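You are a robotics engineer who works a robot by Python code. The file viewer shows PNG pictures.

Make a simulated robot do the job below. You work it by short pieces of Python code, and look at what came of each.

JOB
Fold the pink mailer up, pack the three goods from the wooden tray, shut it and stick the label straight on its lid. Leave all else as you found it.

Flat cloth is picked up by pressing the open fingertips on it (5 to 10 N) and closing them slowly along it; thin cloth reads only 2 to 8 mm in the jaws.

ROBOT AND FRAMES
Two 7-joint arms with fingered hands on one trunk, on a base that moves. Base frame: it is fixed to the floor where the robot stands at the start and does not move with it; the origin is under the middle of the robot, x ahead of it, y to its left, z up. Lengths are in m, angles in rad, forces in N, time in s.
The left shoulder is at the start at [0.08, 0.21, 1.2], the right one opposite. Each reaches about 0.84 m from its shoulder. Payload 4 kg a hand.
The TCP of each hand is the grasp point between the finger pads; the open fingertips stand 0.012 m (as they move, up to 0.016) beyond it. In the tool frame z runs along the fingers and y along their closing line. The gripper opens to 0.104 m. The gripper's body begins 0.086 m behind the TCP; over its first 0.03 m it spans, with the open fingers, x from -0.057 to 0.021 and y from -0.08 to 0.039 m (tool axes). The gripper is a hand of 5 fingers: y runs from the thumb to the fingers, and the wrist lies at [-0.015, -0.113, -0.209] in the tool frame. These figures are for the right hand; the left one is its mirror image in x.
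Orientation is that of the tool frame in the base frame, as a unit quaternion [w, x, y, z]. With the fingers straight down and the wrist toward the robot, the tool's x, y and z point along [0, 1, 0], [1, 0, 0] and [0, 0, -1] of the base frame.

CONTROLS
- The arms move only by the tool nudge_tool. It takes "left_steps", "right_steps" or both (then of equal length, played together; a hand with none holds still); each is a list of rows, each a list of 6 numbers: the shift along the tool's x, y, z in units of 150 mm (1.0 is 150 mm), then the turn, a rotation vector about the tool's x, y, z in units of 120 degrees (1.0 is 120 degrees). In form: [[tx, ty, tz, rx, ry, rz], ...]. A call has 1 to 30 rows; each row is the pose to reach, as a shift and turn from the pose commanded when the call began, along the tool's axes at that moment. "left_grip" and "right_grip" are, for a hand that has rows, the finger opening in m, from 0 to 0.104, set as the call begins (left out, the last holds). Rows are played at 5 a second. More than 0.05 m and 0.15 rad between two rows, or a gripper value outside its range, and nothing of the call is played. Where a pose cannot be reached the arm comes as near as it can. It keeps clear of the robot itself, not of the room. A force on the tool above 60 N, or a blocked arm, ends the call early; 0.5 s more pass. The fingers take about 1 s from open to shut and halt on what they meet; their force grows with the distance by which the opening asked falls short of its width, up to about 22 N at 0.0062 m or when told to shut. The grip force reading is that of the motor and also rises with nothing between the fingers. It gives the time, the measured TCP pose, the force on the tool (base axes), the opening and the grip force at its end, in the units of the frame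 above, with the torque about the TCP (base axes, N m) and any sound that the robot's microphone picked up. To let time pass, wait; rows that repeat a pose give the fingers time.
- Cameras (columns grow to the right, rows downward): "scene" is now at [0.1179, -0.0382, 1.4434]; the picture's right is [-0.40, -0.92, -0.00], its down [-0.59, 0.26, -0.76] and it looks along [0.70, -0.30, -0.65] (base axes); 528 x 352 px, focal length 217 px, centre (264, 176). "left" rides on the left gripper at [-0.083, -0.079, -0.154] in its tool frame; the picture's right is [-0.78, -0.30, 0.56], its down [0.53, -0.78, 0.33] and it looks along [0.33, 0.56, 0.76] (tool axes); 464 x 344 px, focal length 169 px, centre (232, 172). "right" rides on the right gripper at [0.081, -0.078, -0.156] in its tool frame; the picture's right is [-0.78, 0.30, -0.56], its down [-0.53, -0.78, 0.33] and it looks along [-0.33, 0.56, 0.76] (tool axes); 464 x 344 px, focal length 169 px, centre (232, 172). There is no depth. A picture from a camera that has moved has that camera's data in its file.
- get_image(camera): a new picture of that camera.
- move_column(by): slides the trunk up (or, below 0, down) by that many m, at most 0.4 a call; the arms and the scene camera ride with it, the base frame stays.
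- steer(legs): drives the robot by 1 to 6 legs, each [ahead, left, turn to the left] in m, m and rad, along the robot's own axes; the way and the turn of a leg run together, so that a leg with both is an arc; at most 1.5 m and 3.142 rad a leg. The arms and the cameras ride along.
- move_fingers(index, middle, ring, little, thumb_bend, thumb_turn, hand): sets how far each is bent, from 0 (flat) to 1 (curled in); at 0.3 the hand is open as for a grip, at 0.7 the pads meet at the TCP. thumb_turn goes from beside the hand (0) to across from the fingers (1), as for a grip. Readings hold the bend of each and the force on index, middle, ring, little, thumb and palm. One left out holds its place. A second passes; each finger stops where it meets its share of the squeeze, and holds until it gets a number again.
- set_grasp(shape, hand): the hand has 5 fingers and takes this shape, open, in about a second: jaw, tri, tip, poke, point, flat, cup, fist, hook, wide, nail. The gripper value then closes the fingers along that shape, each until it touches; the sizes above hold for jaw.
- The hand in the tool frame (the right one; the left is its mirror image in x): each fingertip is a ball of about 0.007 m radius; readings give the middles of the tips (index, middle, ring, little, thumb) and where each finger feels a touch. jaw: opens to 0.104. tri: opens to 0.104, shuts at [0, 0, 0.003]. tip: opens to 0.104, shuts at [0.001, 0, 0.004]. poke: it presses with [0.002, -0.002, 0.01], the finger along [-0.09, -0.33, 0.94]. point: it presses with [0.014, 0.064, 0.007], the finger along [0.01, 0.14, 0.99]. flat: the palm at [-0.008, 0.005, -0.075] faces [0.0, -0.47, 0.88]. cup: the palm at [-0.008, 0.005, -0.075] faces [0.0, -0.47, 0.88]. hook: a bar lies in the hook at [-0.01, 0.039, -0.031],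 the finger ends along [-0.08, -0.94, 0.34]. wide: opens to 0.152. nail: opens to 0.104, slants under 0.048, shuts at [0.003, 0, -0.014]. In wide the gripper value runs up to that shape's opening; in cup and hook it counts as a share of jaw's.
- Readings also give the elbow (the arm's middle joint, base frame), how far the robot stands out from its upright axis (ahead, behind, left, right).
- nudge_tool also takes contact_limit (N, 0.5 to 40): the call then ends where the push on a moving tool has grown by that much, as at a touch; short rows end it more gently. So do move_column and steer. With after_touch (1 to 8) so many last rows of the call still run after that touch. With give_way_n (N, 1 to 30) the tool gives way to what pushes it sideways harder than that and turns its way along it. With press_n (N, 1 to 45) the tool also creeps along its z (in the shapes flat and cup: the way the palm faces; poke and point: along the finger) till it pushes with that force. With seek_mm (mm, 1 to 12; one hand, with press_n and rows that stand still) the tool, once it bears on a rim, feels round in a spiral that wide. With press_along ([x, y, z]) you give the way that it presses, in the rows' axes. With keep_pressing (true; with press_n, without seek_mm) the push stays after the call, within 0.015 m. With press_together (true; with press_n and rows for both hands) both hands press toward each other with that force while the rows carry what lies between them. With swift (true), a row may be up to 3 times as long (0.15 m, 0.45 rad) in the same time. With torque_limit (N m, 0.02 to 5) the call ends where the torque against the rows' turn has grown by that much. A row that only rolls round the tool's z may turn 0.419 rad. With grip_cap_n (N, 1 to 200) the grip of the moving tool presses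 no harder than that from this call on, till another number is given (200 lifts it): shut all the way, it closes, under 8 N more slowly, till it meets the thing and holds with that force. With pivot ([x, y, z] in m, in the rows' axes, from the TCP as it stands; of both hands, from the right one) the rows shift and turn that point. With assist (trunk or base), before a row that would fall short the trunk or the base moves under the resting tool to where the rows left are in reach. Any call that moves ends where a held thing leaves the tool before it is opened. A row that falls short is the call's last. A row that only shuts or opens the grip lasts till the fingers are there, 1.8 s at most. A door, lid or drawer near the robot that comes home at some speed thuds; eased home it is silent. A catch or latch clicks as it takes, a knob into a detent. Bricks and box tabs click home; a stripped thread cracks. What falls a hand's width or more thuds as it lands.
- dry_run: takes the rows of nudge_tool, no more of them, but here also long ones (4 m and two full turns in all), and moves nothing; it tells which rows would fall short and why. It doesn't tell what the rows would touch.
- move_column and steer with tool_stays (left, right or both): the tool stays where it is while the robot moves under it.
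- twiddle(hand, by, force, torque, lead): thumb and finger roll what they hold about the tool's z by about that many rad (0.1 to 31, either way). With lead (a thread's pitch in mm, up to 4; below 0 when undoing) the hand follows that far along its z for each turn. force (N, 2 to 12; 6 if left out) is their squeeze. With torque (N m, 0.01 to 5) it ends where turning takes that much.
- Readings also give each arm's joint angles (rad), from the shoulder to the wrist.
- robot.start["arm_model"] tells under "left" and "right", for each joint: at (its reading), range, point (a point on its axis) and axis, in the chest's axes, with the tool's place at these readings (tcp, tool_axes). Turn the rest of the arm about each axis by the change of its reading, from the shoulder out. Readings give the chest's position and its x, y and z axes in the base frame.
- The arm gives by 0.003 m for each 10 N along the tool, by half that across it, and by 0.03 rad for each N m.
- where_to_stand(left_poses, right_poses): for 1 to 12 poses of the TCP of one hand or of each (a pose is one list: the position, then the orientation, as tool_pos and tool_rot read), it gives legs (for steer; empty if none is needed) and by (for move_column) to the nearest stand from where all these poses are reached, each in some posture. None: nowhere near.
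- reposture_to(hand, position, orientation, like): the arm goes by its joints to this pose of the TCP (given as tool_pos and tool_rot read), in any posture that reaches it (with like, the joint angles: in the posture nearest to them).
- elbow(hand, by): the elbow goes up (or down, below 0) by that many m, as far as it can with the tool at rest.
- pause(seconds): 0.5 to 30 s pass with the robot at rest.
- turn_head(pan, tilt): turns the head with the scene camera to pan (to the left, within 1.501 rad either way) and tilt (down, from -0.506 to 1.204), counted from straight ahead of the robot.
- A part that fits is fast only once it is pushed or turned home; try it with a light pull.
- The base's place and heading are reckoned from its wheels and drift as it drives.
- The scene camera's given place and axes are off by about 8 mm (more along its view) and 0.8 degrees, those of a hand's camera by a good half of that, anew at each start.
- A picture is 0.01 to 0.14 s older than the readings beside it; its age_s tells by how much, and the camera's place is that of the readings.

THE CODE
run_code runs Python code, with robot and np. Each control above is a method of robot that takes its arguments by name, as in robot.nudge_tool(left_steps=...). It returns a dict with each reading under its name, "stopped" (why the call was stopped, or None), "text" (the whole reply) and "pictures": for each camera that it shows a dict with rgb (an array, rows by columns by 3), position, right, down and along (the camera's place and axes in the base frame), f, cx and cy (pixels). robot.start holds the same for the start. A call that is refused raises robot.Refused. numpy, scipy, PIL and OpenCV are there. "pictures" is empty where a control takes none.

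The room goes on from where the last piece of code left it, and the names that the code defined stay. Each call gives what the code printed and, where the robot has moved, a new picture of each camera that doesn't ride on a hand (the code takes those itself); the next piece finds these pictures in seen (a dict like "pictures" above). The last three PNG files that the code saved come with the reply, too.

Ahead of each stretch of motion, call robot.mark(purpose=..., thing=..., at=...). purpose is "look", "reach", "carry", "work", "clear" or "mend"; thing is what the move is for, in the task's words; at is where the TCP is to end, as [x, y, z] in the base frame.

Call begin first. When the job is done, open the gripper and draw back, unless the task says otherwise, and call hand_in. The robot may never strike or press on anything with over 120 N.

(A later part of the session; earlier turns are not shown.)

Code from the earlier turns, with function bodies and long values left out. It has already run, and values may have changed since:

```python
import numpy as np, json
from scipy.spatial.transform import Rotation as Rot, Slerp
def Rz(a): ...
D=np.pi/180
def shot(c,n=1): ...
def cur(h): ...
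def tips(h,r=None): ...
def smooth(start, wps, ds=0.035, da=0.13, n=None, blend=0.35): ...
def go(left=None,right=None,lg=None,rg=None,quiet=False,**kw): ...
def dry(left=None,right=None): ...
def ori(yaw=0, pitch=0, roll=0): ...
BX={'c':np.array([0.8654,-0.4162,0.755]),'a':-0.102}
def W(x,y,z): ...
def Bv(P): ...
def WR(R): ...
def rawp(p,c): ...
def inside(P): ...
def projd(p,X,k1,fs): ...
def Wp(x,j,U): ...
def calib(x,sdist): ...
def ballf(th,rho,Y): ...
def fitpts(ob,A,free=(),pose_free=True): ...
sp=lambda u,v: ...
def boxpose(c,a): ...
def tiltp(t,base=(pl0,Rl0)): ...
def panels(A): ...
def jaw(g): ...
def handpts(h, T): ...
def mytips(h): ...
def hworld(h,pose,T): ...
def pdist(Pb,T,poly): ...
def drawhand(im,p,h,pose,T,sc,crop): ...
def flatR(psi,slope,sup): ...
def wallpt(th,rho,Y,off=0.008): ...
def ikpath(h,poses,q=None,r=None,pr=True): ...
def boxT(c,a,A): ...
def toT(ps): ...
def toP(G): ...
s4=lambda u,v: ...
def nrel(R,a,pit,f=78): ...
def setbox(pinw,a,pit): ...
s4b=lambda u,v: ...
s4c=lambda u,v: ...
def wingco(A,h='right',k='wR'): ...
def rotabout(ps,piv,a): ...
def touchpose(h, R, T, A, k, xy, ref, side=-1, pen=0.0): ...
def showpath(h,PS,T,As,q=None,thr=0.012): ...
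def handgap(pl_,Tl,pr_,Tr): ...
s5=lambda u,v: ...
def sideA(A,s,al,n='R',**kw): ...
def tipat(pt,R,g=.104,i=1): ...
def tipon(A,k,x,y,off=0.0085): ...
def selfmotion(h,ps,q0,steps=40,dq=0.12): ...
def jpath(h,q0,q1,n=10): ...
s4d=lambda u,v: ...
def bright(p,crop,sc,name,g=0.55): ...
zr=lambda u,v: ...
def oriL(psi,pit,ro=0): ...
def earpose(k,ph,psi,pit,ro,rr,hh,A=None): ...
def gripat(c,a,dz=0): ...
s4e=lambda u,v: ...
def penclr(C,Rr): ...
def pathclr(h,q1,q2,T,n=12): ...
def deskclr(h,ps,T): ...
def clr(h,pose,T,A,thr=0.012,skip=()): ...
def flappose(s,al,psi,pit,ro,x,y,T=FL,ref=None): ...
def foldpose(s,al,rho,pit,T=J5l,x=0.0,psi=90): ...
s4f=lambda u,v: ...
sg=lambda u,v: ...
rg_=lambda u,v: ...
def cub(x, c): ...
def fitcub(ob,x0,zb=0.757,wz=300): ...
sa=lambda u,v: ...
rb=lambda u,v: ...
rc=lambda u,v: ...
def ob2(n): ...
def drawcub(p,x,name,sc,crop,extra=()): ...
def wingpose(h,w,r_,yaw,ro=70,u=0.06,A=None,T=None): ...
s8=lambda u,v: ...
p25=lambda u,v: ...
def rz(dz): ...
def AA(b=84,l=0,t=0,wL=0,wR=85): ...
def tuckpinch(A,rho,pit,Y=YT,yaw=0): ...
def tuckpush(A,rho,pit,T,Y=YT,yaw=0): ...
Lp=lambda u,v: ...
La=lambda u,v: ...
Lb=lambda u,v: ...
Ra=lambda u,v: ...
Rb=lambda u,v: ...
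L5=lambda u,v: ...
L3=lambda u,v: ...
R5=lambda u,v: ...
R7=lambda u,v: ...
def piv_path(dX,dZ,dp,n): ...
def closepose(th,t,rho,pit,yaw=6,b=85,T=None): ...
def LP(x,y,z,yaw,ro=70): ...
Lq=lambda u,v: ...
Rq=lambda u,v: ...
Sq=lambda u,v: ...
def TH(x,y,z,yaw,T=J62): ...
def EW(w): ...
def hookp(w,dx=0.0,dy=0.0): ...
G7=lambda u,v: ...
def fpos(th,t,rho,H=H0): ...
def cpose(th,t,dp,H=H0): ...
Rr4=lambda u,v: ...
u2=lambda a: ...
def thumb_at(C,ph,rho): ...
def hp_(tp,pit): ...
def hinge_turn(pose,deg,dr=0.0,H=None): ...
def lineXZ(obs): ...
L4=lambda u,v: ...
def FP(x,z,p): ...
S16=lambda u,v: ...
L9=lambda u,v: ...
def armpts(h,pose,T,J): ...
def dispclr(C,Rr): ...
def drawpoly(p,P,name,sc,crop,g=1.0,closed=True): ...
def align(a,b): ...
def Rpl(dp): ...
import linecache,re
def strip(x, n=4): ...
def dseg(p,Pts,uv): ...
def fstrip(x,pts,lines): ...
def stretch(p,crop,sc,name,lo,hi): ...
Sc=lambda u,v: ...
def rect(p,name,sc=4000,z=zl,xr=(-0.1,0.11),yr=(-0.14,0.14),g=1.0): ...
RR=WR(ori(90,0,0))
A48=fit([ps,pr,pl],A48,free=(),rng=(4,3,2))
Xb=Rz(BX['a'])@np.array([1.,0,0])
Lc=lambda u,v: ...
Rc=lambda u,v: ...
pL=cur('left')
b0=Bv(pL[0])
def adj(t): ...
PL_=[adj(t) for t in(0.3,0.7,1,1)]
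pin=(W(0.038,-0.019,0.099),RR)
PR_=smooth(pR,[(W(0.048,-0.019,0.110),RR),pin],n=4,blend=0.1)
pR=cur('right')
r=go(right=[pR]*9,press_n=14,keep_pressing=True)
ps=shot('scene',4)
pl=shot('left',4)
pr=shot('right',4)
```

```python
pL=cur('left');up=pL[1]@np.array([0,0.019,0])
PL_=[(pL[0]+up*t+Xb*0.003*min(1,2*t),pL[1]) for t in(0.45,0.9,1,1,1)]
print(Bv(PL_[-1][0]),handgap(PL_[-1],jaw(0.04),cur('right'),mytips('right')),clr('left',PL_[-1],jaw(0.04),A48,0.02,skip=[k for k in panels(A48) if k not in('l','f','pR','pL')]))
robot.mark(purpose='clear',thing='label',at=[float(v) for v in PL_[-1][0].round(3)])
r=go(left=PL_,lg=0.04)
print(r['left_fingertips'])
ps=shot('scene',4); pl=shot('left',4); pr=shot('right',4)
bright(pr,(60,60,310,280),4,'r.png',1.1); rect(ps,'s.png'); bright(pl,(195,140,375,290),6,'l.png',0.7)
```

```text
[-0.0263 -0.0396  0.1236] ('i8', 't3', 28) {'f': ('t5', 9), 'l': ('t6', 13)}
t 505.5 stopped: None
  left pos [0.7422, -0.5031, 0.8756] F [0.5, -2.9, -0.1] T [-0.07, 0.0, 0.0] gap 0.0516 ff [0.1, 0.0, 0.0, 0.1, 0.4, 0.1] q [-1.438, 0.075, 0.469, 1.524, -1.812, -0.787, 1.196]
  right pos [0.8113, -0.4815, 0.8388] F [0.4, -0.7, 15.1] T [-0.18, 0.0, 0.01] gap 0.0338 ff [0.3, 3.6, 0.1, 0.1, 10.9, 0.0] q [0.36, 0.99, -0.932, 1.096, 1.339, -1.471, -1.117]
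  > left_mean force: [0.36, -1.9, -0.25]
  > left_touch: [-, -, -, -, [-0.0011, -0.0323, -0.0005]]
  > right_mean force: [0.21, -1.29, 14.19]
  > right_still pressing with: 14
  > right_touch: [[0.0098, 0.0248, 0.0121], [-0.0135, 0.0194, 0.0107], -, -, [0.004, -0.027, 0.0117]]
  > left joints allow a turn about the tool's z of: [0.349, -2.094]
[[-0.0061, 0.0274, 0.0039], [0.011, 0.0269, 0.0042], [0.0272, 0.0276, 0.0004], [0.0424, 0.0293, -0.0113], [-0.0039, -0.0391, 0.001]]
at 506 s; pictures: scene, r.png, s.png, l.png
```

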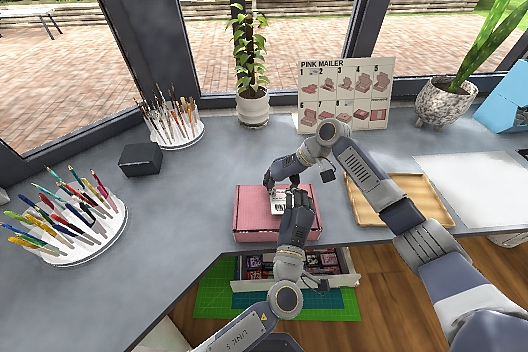

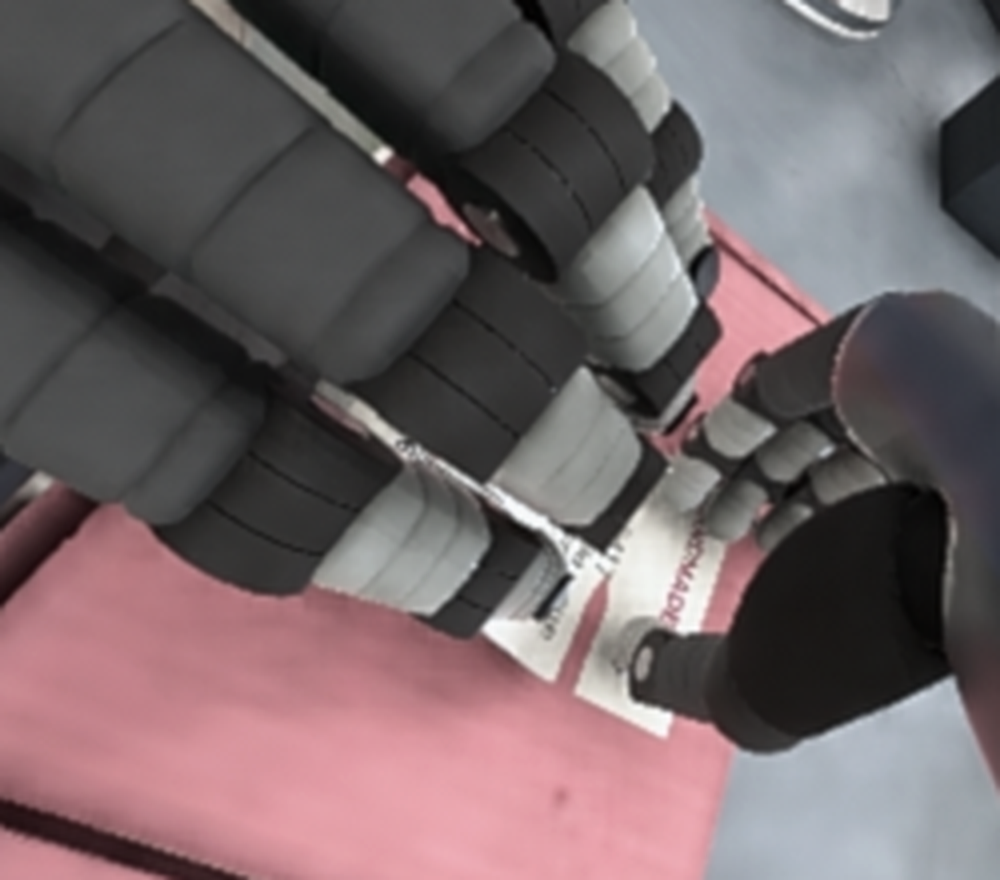

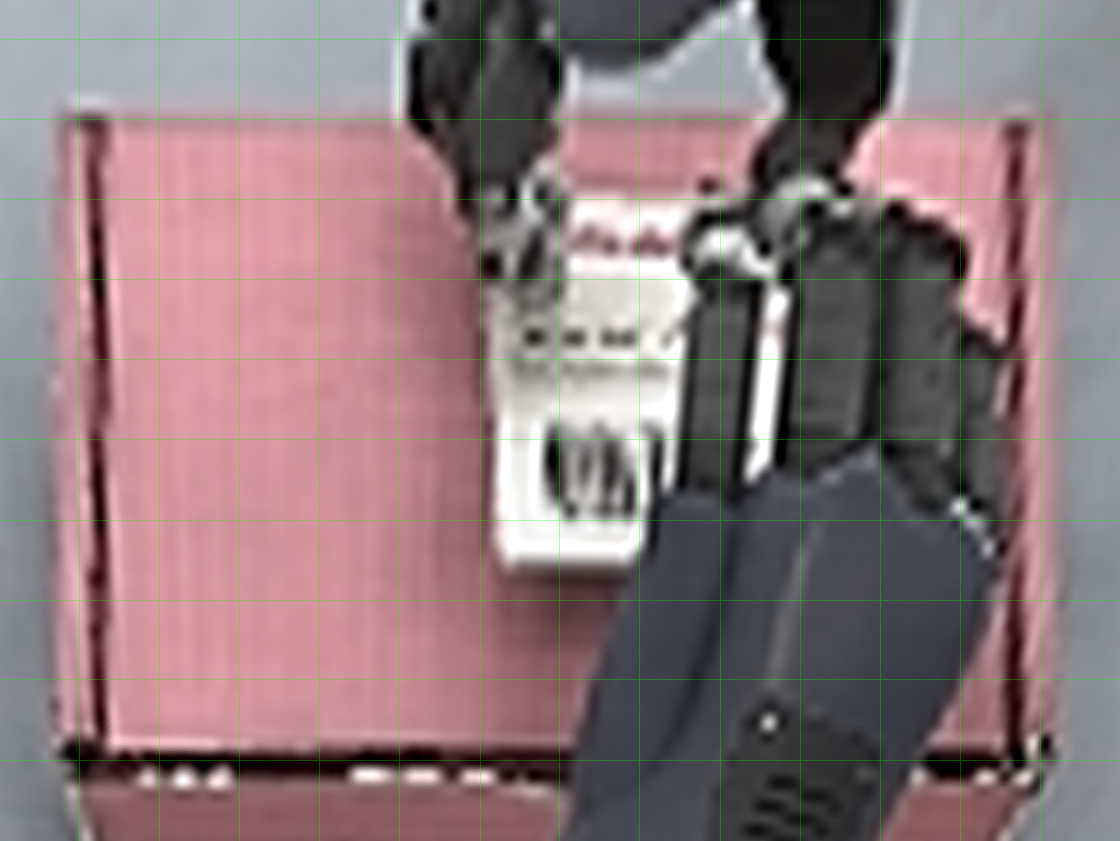

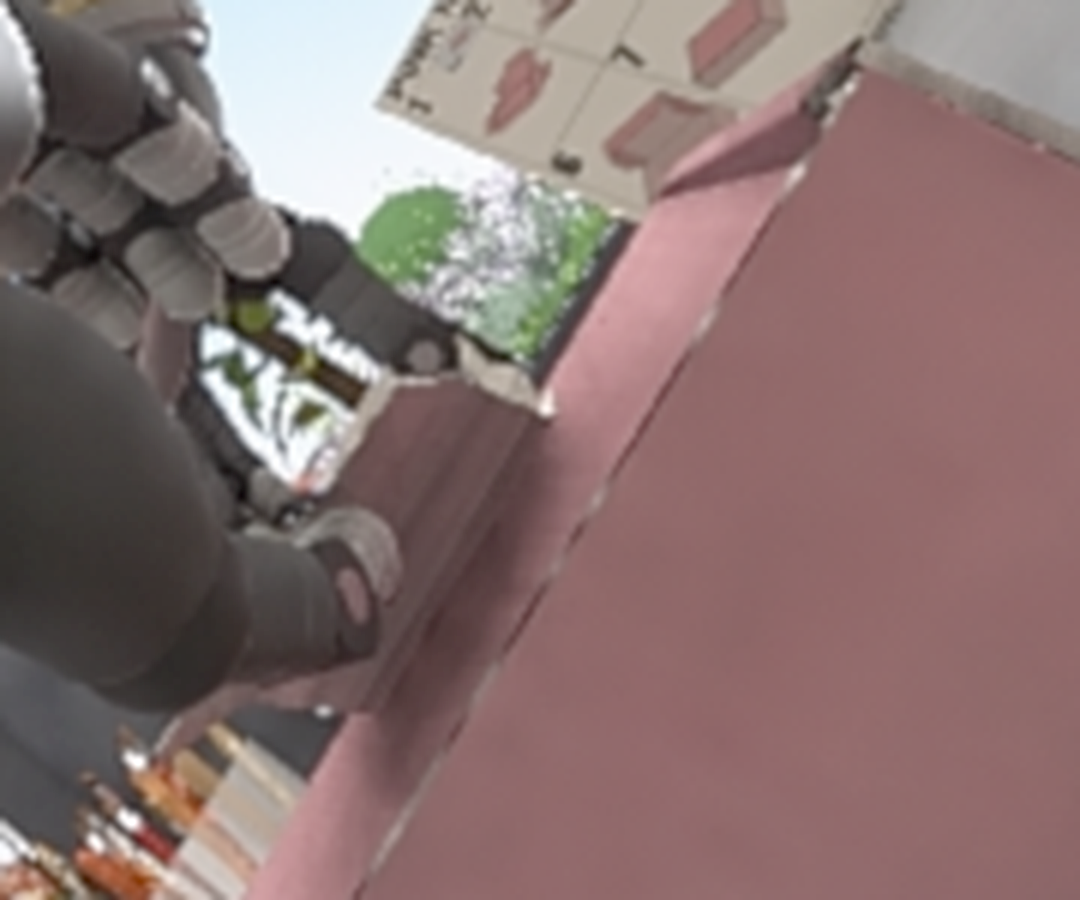

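```python
pL=cur('left');b0=Bv(pL[0]);print(b0,Bv(tips('left')).round(4))
print((Rz(-BX['a'])@pL[1]).T.round(2))
sk=[k for k in panels(A48) if k not in('l','f','pR','pL')]
for d_ in((0,0,0),(-0.01,-0.002,0.003),(-0.02,-0.002,0.004),(-0.03,-0.002,0.005)):
    print(d_,clr('left',(W(*(b0+d_)),pL[1]),mytips('left'),A48,0.02,skip=sk))
bright(pl,(205,190,305,275),10,'l.png',0.55)
```

```text
[-0.0283 -0.0428  0.1241] [[-0.0148 -0.061   0.1411]
 [-0.0128 -0.0459  0.1488]
 [-0.0142 -0.0325  0.1587]
 [-0.0225 -0.0212  0.1719]
 [-0.043  -0.0272  0.0911]]
[[ 0.11  0.87  0.48]
 [ 0.39 -0.48  0.78]
 [ 0.91  0.1  -0.39]]
(0, 0, 0) {'f': ('t5', 3), 'l': ('t6', 6)}
(-0.01, -0.002, 0.003) {'f': ('t6', 5), 'l': ('t7', 10)}
(-0.02, -0.002, 0.004) {'f': ('t7', 8), 'l': ('t7', 12)}
(-0.03, -0.002, 0.005) {'f': ('t7', 9), 'l': ('t8', 16)}
at 506 s; pictures: l.png
```

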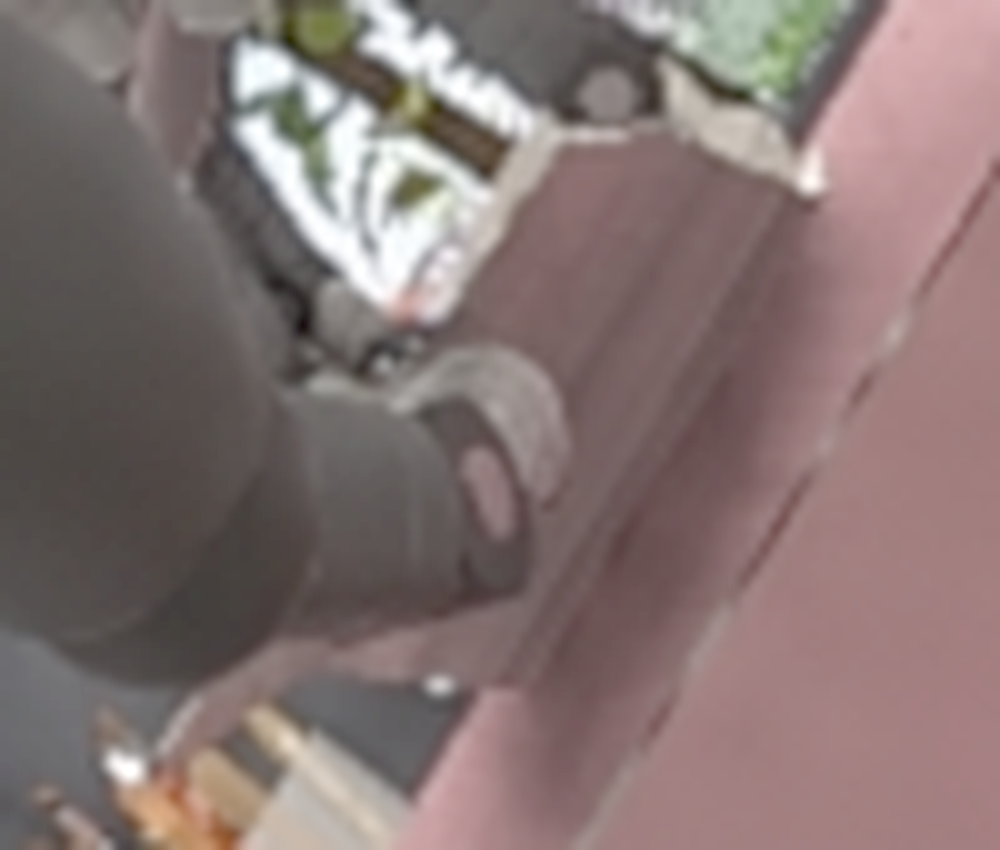

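```python
PL_=[(W(b0[0]-0.002*i,b0[1]-min(i,3)*0.0008,b0[2]+min(i,4)*0.0007),pL[1]) for i in range(1,9)]
robot.mark(purpose='clear',thing='label',at=[float(v) for v in PL_[-1][0].round(3)])
r=go(left=PL_,contact_limit=9)
print(r['left_fingertips'],Bv(tips('left'))[4].round(4))
ps=shot('scene',4); pl=shot('left',4); pr=shot('right',4)
rect(pr,'r.png'); rect(ps,'s.png'); bright(pl,(195,160,335,290),7,'l.png',0.6)
```

```text
t 508.5 stopped: None
  left pos [0.7274, -0.5035, 0.8789] F [0.6, 0.6, 0.2] T [-0.02, 0.02, 0.0] gap 0.0401 ff [0.0, 0.1, 0.0, 0.0, 0.0, 0.1] q [-1.47, 0.054, 0.44, 1.552, -1.782, -0.846, 1.164]
  right pos [0.81, -0.4799, 0.8387] F [-0.2, 0.7, 14.1] T [-0.21, 0.02, 0.0] gap 0.0373 ff [0.1, 4.4, 0.1, 0.1, 9.7, 0.0] q [0.36, 0.988, -0.932, 1.096, 1.34, -1.471, -1.117]
  > right_still pressing with: 14
  > right_touch: [-, [-0.0139, 0.0235, 0.0117], -, -, [0.0043, -0.0287, 0.0121]]
  > left joints allow a turn about the tool's z of: [0.524, -2.094]
[[-0.0061, 0.0274, 0.0039], [0.011, 0.0269, 0.0042], [0.0272, 0.0276, 0.0004], [0.0424, 0.0293, -0.0113], [0.0008, -0.0276, 0.0034]] [-0.0506 -0.0296  0.1049]
at 509 s; pictures: scene, r.png, s.png, l.png
```

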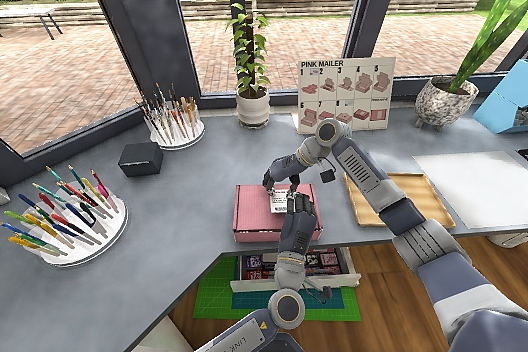

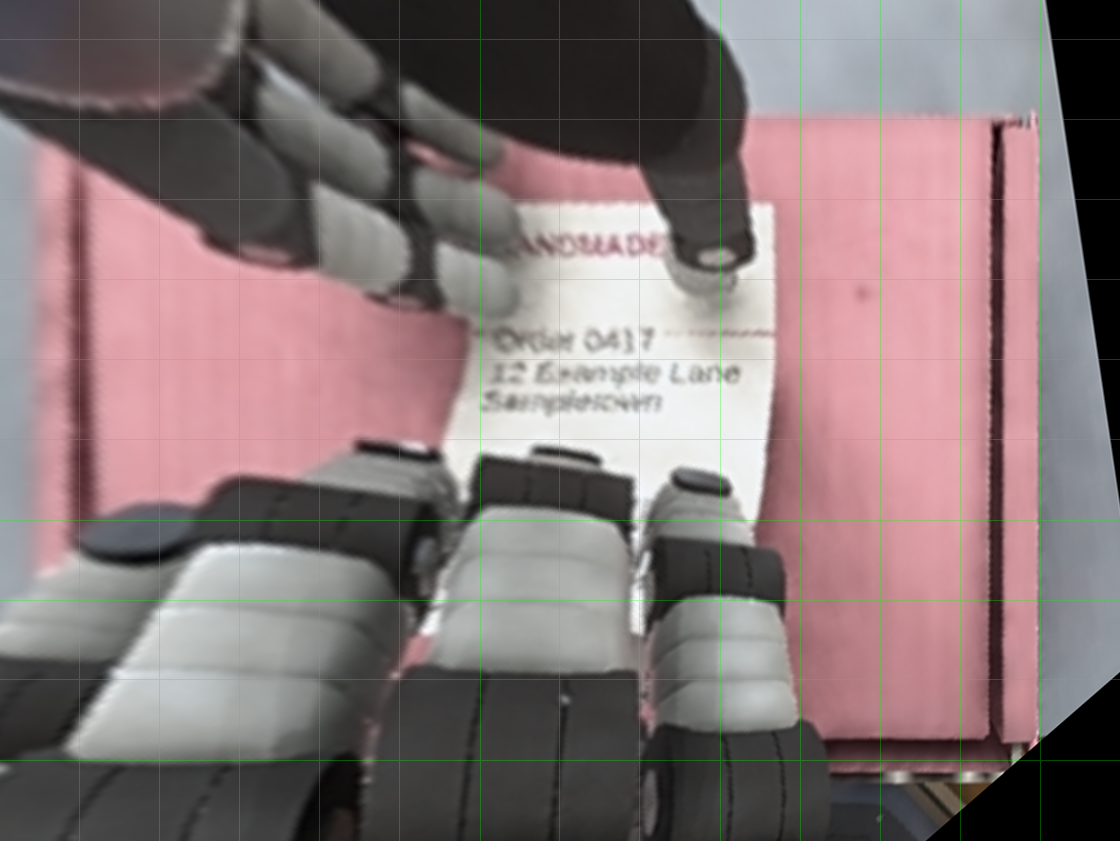

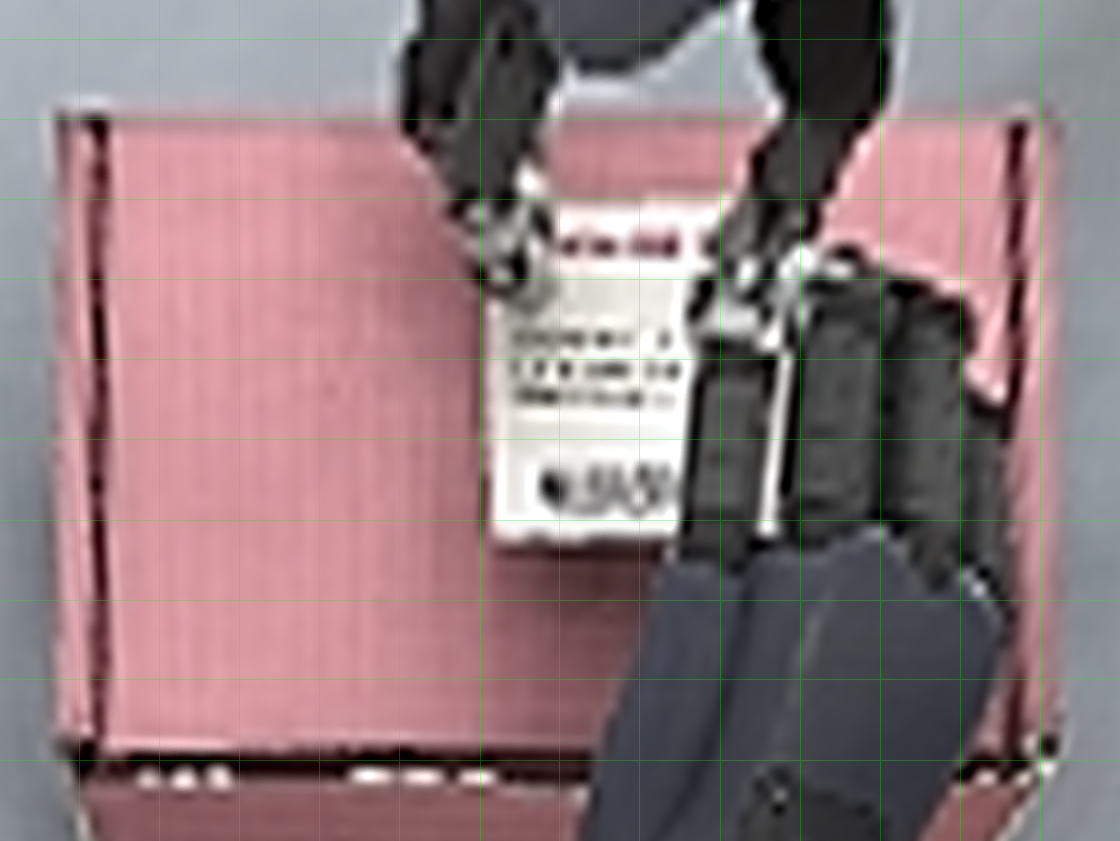

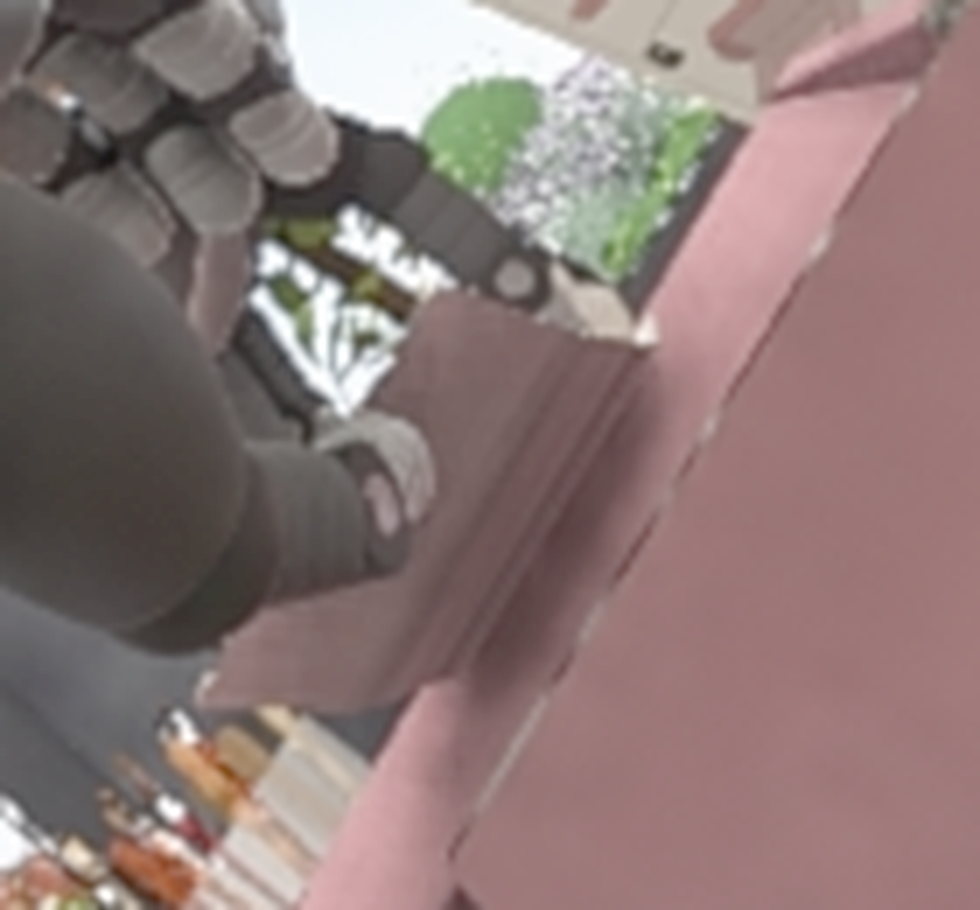

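```python
pL=cur('left');b0=Bv(pL[0])
PL_=[(W(b0[0]-dx,b0[1],b0[2]+dz),pL[1]) for dx,dz in((0.003,0),(0.006,0),(0.01,0),(0.015,0),(0.02,0.001),(0.025,0.002),(0.03,0.003))]
dry(PL_)
robot.mark(purpose='clear',thing='label',at=[float(v) for v in PL_[-1][0].round(3)])
r=go(left=PL_,contact_limit=6)
print(r['left_fingertips'],Bv(tips('left'))[4].round(4))
ps=shot('scene',4); pl=shot('left',4); pr=shot('right',4)
rect(pr,'r.png'); rect(ps,'s.png'); bright(pl,(195,140,355,290),6,'l.png',0.6)
```

```text
DRY every row is in reach
left fingertips at the last pose, as now bent (base frame): [[0.71, -0.52, 0.898], [0.713, -0.505, 0.906], [0.712, -0.492, 0.916], [0.704, -0.48, 0.929], [0.69, -0.487, 0.858]]
t 510.3 stopped: None
  left pos [0.6986, -0.5014, 0.882] F [0.1, 1.3, -0.4] T [0.03, 0.03, -0.04] gap 0.0401 ff [0.0, 0.0, 0.1, 0.0, 0.1, 0.0] q [-1.52, 0.007, 0.38, 1.604, -1.742, -0.953, 1.126]
  right pos [0.8103, -0.4799, 0.8392] F [-1.1, 1.2, 15.7] T [-0.28, 0.07, -0.01] gap 0.0352 ff [0.0, 2.5, 0.0, 0.1, 12.7, 0.0] q [0.358, 0.991, -0.932, 1.093, 1.34, -1.473, -1.117]
  > right_still pressing with: 14
  > right_touch: [-, [-0.0129, 0.0229, 0.0123], -, -, [0.0043, -0.0291, 0.012]]
  > left joints allow a turn about the tool's z of: [3.491, -2.094]
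[[-0.0061, 0.0274, 0.0039], [0.011, 0.0269, 0.0042], [0.0272, 0.0276, 0.0004], [0.0424, 0.0293, -0.0113], [0.0008, -0.0276, 0.0034]] [-0.0795 -0.0291  0.1079]
at 510 s; pictures: scene, r.png, s.png, l.png
```

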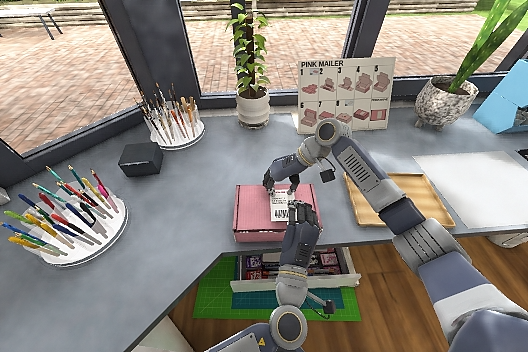

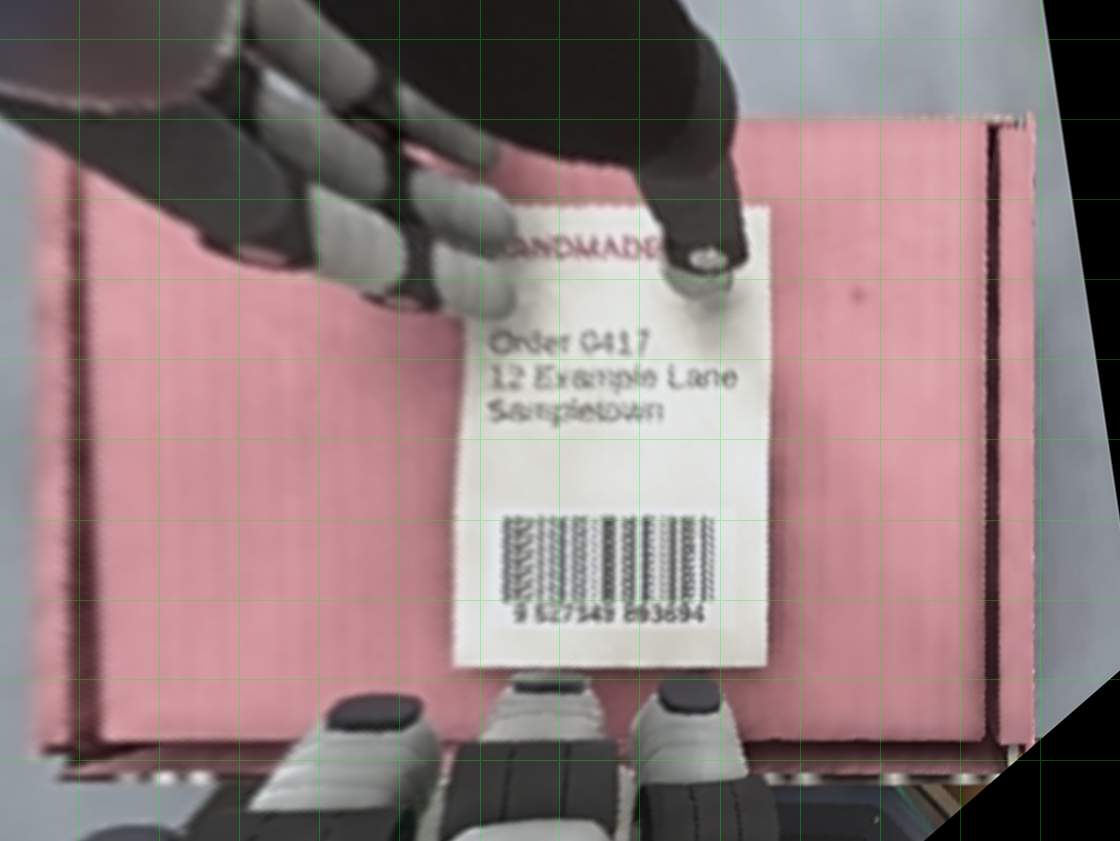

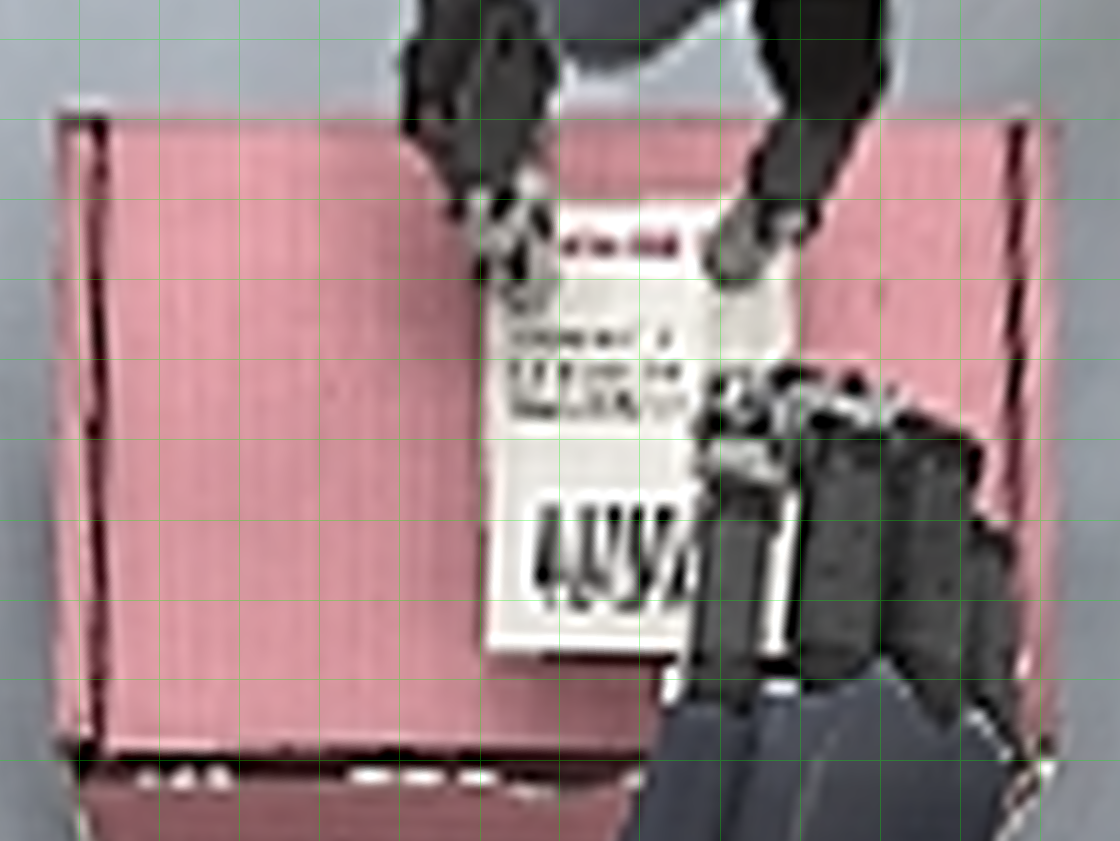

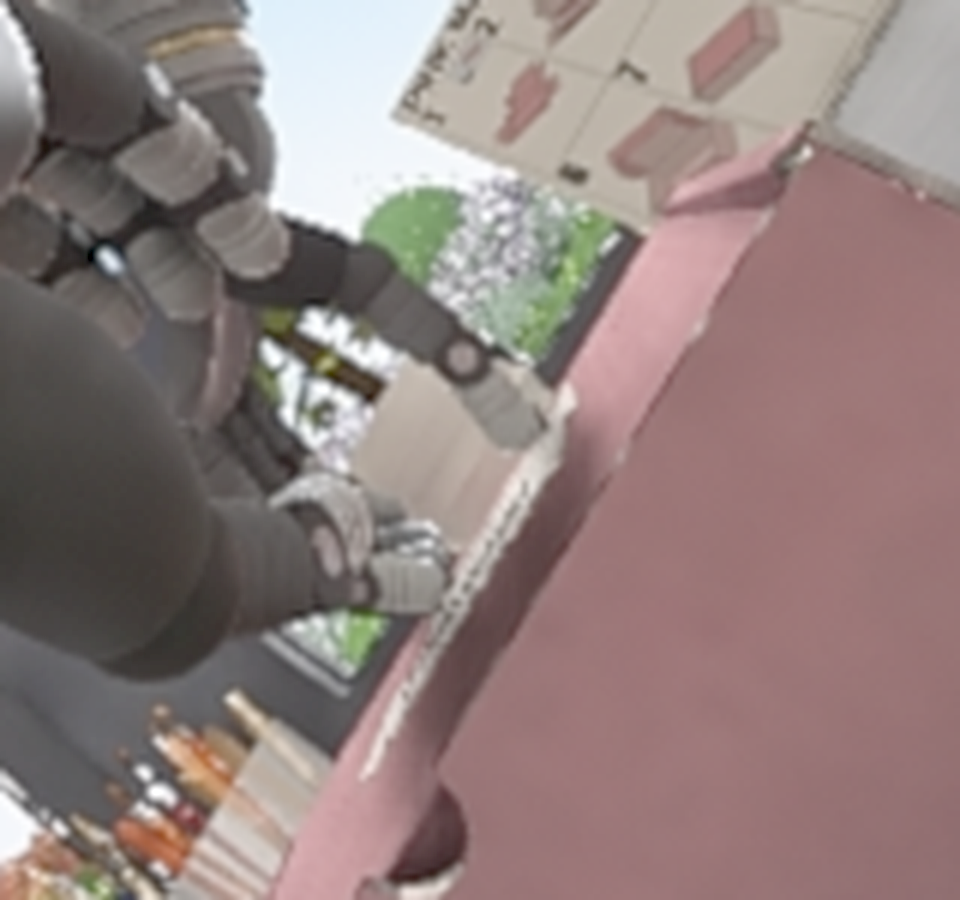

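```python
pL=cur('left');b0=Bv(pL[0]);pR=cur('right');bR=Bv(pR[0])
Rrest=WR(ori(0,45,10))
rest=(np.array([0.68,-0.21,0.97]),Rrest)
Rmid=Rot.from_rotvec(0.3*Rot.from_matrix(Rrest@pL[1].T).as_rotvec()).as_matrix()@pL[1]
PL_=smooth(pL,[(W(b0[0]-0.01,b0[1]+0.06,b0[2]+0.035),Rmid),rest],ds=0.033)
YP=-0.019
PR_=[(W(bR[0],bR[1],0.093),RR),(W(bR[0]-0.004,YP,0.100),RR),(W(0.026,YP,0.103),RR),(W(0.016,YP,0.101),RR),(W(0.014,YP,0.096),RR),(W(0.014,YP,0.093),RR)]
print(len(PL_))
for i,p_ in enumerate(PL_): print(handgap(p_,mytips('left'),PR_[min(i,5)],mytips('right')),clr('left',p_,mytips('left'),A48,0.02,skip=sk))
n=max(len(PL_),len(PR_));dry(PL_+[PL_[-1]]*(n-len(PL_)),PR_+[PR_[-1]]*(n-len(PR_)))
```

```text
10
('m4', 'cam', 60) {}
('i8', 'palm', 71) {}
('i8', 'palm', 70) {}
('i8', 'i2', 77) {}
('i8', 'i2', 99) {}
('i8', 'i2', 125) {}
('i8', 'i3', 153) {}
('i8', 'i3', 181) {}
('i8', 'i3', 211) {}
('i8', 'i3', 241) {}
DRY every row is in reach
left fingertips at the last pose, as now bent (base frame): [[0.702, -0.216, 0.985], [0.701, -0.2, 0.988], [0.697, -0.184, 0.993], [0.689, -0.171, 1.004], [0.662, -0.208, 0.948]]
right fingertips at the last pose, as now bent (base frame): [[0.781, -0.457, 0.834], [0.798, -0.458, 0.833], [0.815, -0.459, 0.837], [0.83, -0.458, 0.85], [0.784, -0.508, 0.835]]
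at 510 s; pictures: scene
```

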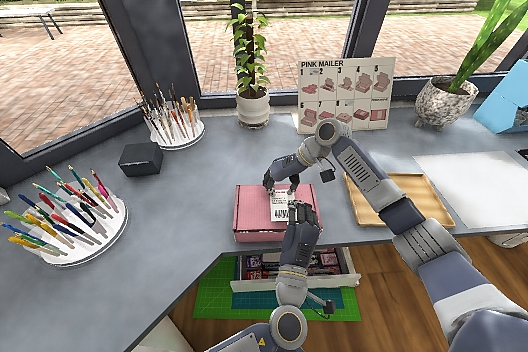

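```python
PR2=[(p_[0]+[0,0,0.0065],p_[1]) for p_ in PR_]
PR2=[PR2[0],PR2[1]]+smooth(PR2[1],PR2[2:],n=8,blend=0.05)
robot.mark(purpose='work',thing='label',at=[float(v) for v in W(0.014,YP,0.088).round(3)])
r=go(left=PL_,right=PR2)
print(Bv(cur('right')[0]))
pR=cur('right')
r=go(right=[pR]*6,press_n=11)
print(Bv(cur('right')[0]))
ps=shot('scene',4); pr=shot('right',4)
rect(pr,'r.png'); rect(ps,'s.png')
```

```text
t 513.0 stopped: None
  left pos [0.682, -0.2084, 0.971] F [0.9, -0.2, -1.0] T [0.02, 0.02, 0.0] gap 0.0401 ff [0.1, 0.0, 0.1, 0.1, 0.0, 0.0] q [-1.232, -0.738, 0.518, 2.522, -0.948, -1.154, 1.093]
  right pos [0.7873, -0.4824, 0.8439] F [0.4, 1.1, -0.3] T [0.02, -0.03, 0.02] gap 0.0354 ff [0.1, 0.0, 0.1, 0.0, 0.0, 0.1] q [0.415, 0.946, -0.942, 1.223, 1.314, -1.515, -1.051]
  > left joints allow a turn about the tool's z of: [0.0, -4.712]
  > right joints allow a turn about the tool's z of: [2.443, -1.92]
[ 0.0156 -0.0198  0.0924]
t 514.7 stopped: None
  left pos [0.6816, -0.208, 0.9707] F [0.4, -0.4, -0.3] T [-0.03, 0.0, 0.01] gap 0.0401 ff [0.0, 0.0, 0.0, 0.0, 0.0, 0.0] q [-1.232, -0.737, 0.522, 2.519, -0.946, -1.15, 1.093]
  right pos [0.7863, -0.4813, 0.8383] F [-1.4, -1.0, 12.2] T [-0.09, -0.04, 0.06] gap 0.0356 ff [0.0, 4.6, 0.0, 0.1, 6.8, 0.0] q [0.412, 0.935, -0.944, 1.216, 1.307, -1.503, -1.065]
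  > left_mean force: [-0.03, 0.14, 0.01]
  > right_mean force: [-0.64, -0.21, 8.42]
  > right_touch: [-, [-0.0141, 0.022, 0.0109], -, -, [0.004, -0.0298, 0.0116]]
  > right joints allow a turn about the tool's z of: [2.443, -1.92]
[ 0.0146 -0.0187  0.0868]
at 515 s; pictures: scene, r.png, s.png
```

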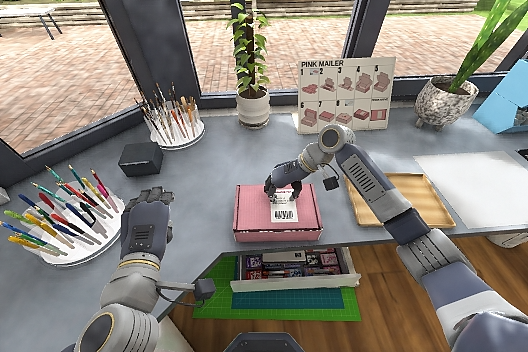

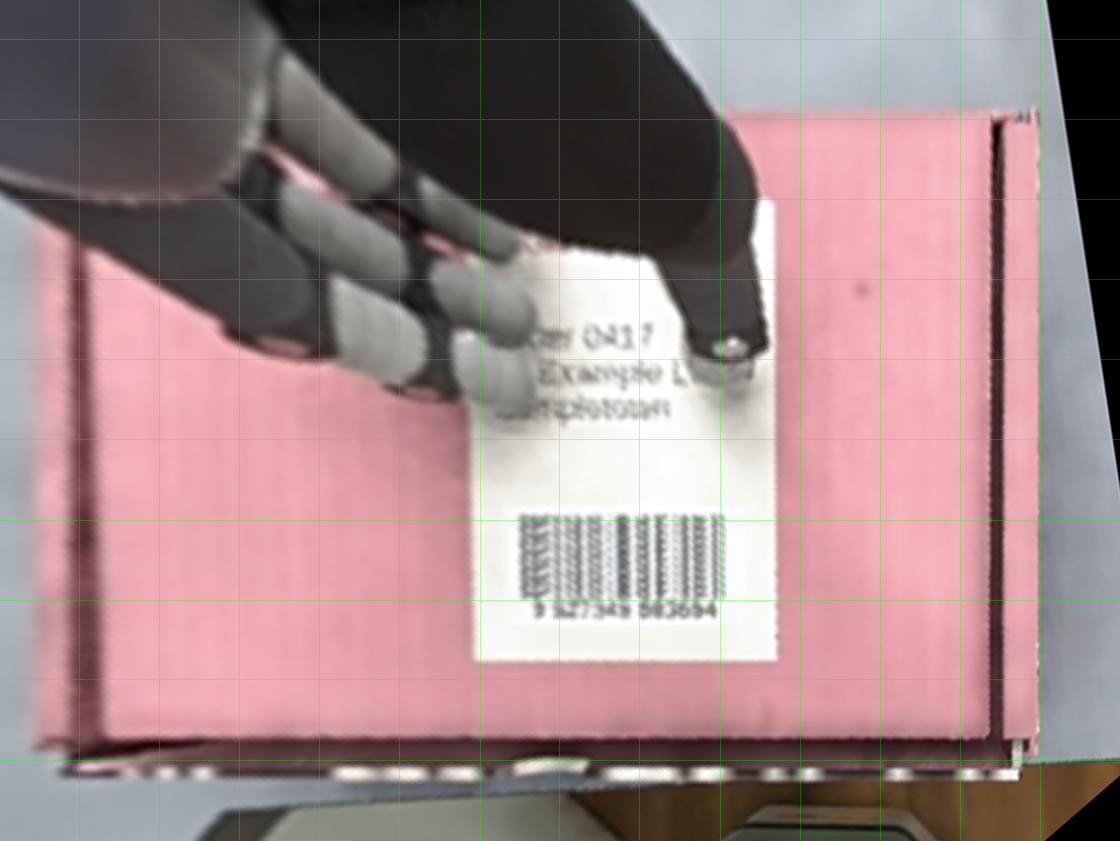

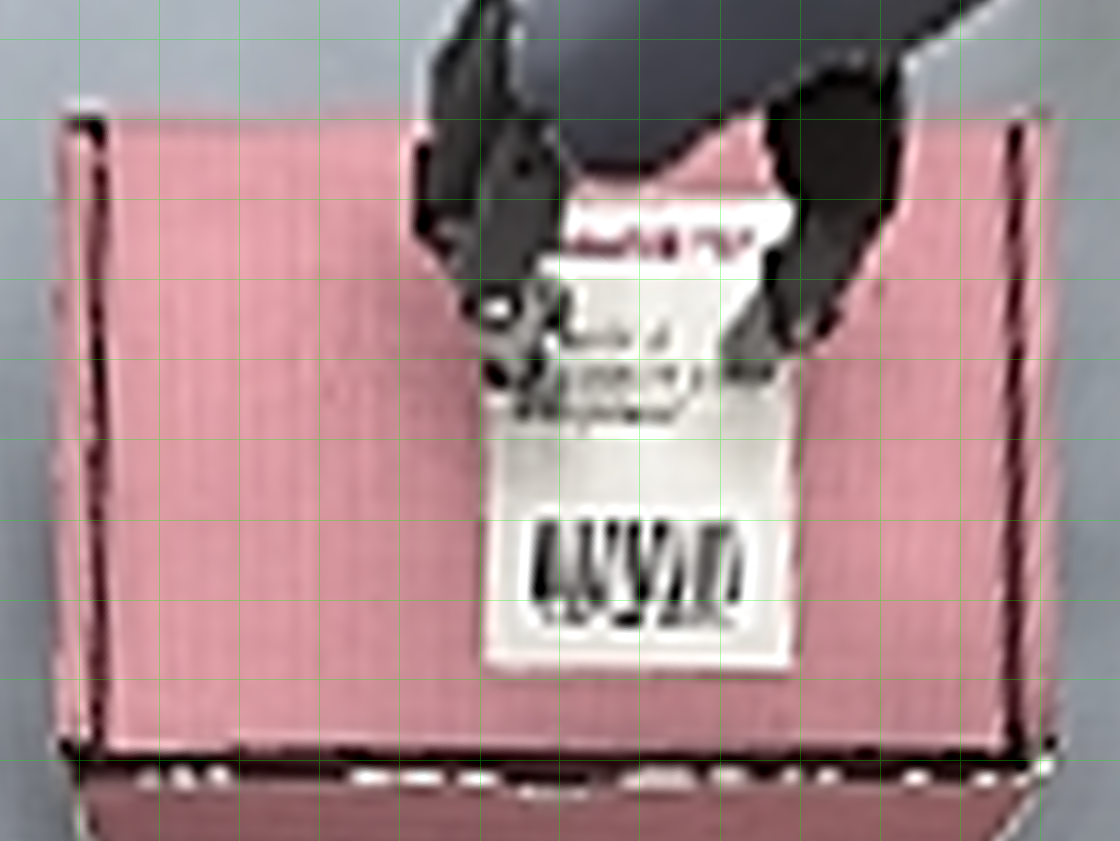

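```python
import ast
def cmdoff(h):
    t=robot.dry_run(**{h+'_steps':[[0,0,0,0,0,0]]})['text'];m=re.search(r'\(base frame\): (\[\[.*?\]\])',t)
    return (tips(h)-np.array(ast.literal_eval(m.group(1)))).mean(0)
for X_ in(-0.014,-0.041):
    off=cmdoff('right');print('off',off.round(4));assert np.linalg.norm(off)<0.012
    bR=Bv(cur('right')[0]);x0=bR[0]
    PR_=[(W(x0,bR[1],0.093)+off,RR),(W(x0-0.004,YP,0.099)+off,RR),(W((x0+X_)/2,YP,0.101)+off,RR),(W(X_+0.002,YP,0.098)+off,RR),(W(X_,YP,0.092)+off,RR)]
    robot.mark(purpose='work',thing='label',at=[float(v) for v in W(X_,YP,0.087).round(3)])
    r=go(right=PR_,quiet=True);print(r['stopped'],Bv(cur('right')[0]),r['right_ft_force'])
    r=go(right=[cur('right')]*6,press_n=11);print(Bv(cur('right')[0]))
ps=shot('scene',4); pr=shot('right',4)
rect(pr,'r.png'); rect(ps,'s.png')
```

```text
off [0.     0.0018 0.0054]
None [-0.0128 -0.0192  0.092 ] [-0.6, 0.3, -0.1]
t 518.3 stopped: None
  left pos [0.6817, -0.2079, 0.9705] F [0.4, 0.8, 0.3] T [0.02, 0.03, 0.04] gap 0.0401 ff [0.1, 0.0, 0.1, 0.1, 0.0, 0.0] q [-1.232, -0.737, 0.522, 2.519, -0.946, -1.15, 1.093]
  right pos [0.7585, -0.4793, 0.8374] F [-0.5, 0.2, 10.6] T [-0.13, -0.03, 0.04] gap 0.0366 ff [0.2, 3.2, 0.0, 0.1, 6.8, 0.0] q [0.468, 0.864, -0.962, 1.354, 1.267, -1.529, -1.007]
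  > left_mean force: [0.04, 0.0, 0.0]
  > right_mean force: [-0.07, -0.01, 8.42]
  > right_touch: [-, [-0.0141, 0.0231, 0.0104], -, -, [0.003, -0.0293, 0.0115]]
  > right joints allow a turn about the tool's z of: [2.443, -2.094]
[-0.0133 -0.0182  0.0859]
off [-0.0002  0.0008  0.0046]
None [-0.0421 -0.0209  0.0924] [0.0, -0.6, 0.2]
t 521.4 stopped: None
  left pos [0.6818, -0.2079, 0.9706] F [0.4, -0.6, 0.6] T [-0.01, 0.0, -0.01] gap 0.0401 ff [0.0, 0.0, 0.1, 0.0, 0.0, 0.0] q [-1.234, -0.737, 0.524, 2.517, -0.944, -1.15, 1.093]
  right pos [0.7313, -0.4787, 0.8377] F [-0.8, 0.5, 11.6] T [-0.18, 0.06, -0.04] gap 0.0346 ff [0.0, 2.7, 0.0, 0.2, 9.1, 0.0] q [0.532, 0.789, -0.977, 1.484, 1.23, -1.557, -0.967]
  > left_mean force: [0.06, 0.0, -0.07]
  > right_mean force: [-0.43, 0.48, 8.36]
  > right_touch: [-, [-0.015, 0.0235, 0.0121], -, -, [0.004, -0.029, 0.0123]]
  > right joints allow a turn about the tool's z of: [2.269, -2.269]
[-0.0405 -0.019   0.0862]
at 521 s; pictures: scene, r.png, s.png
```

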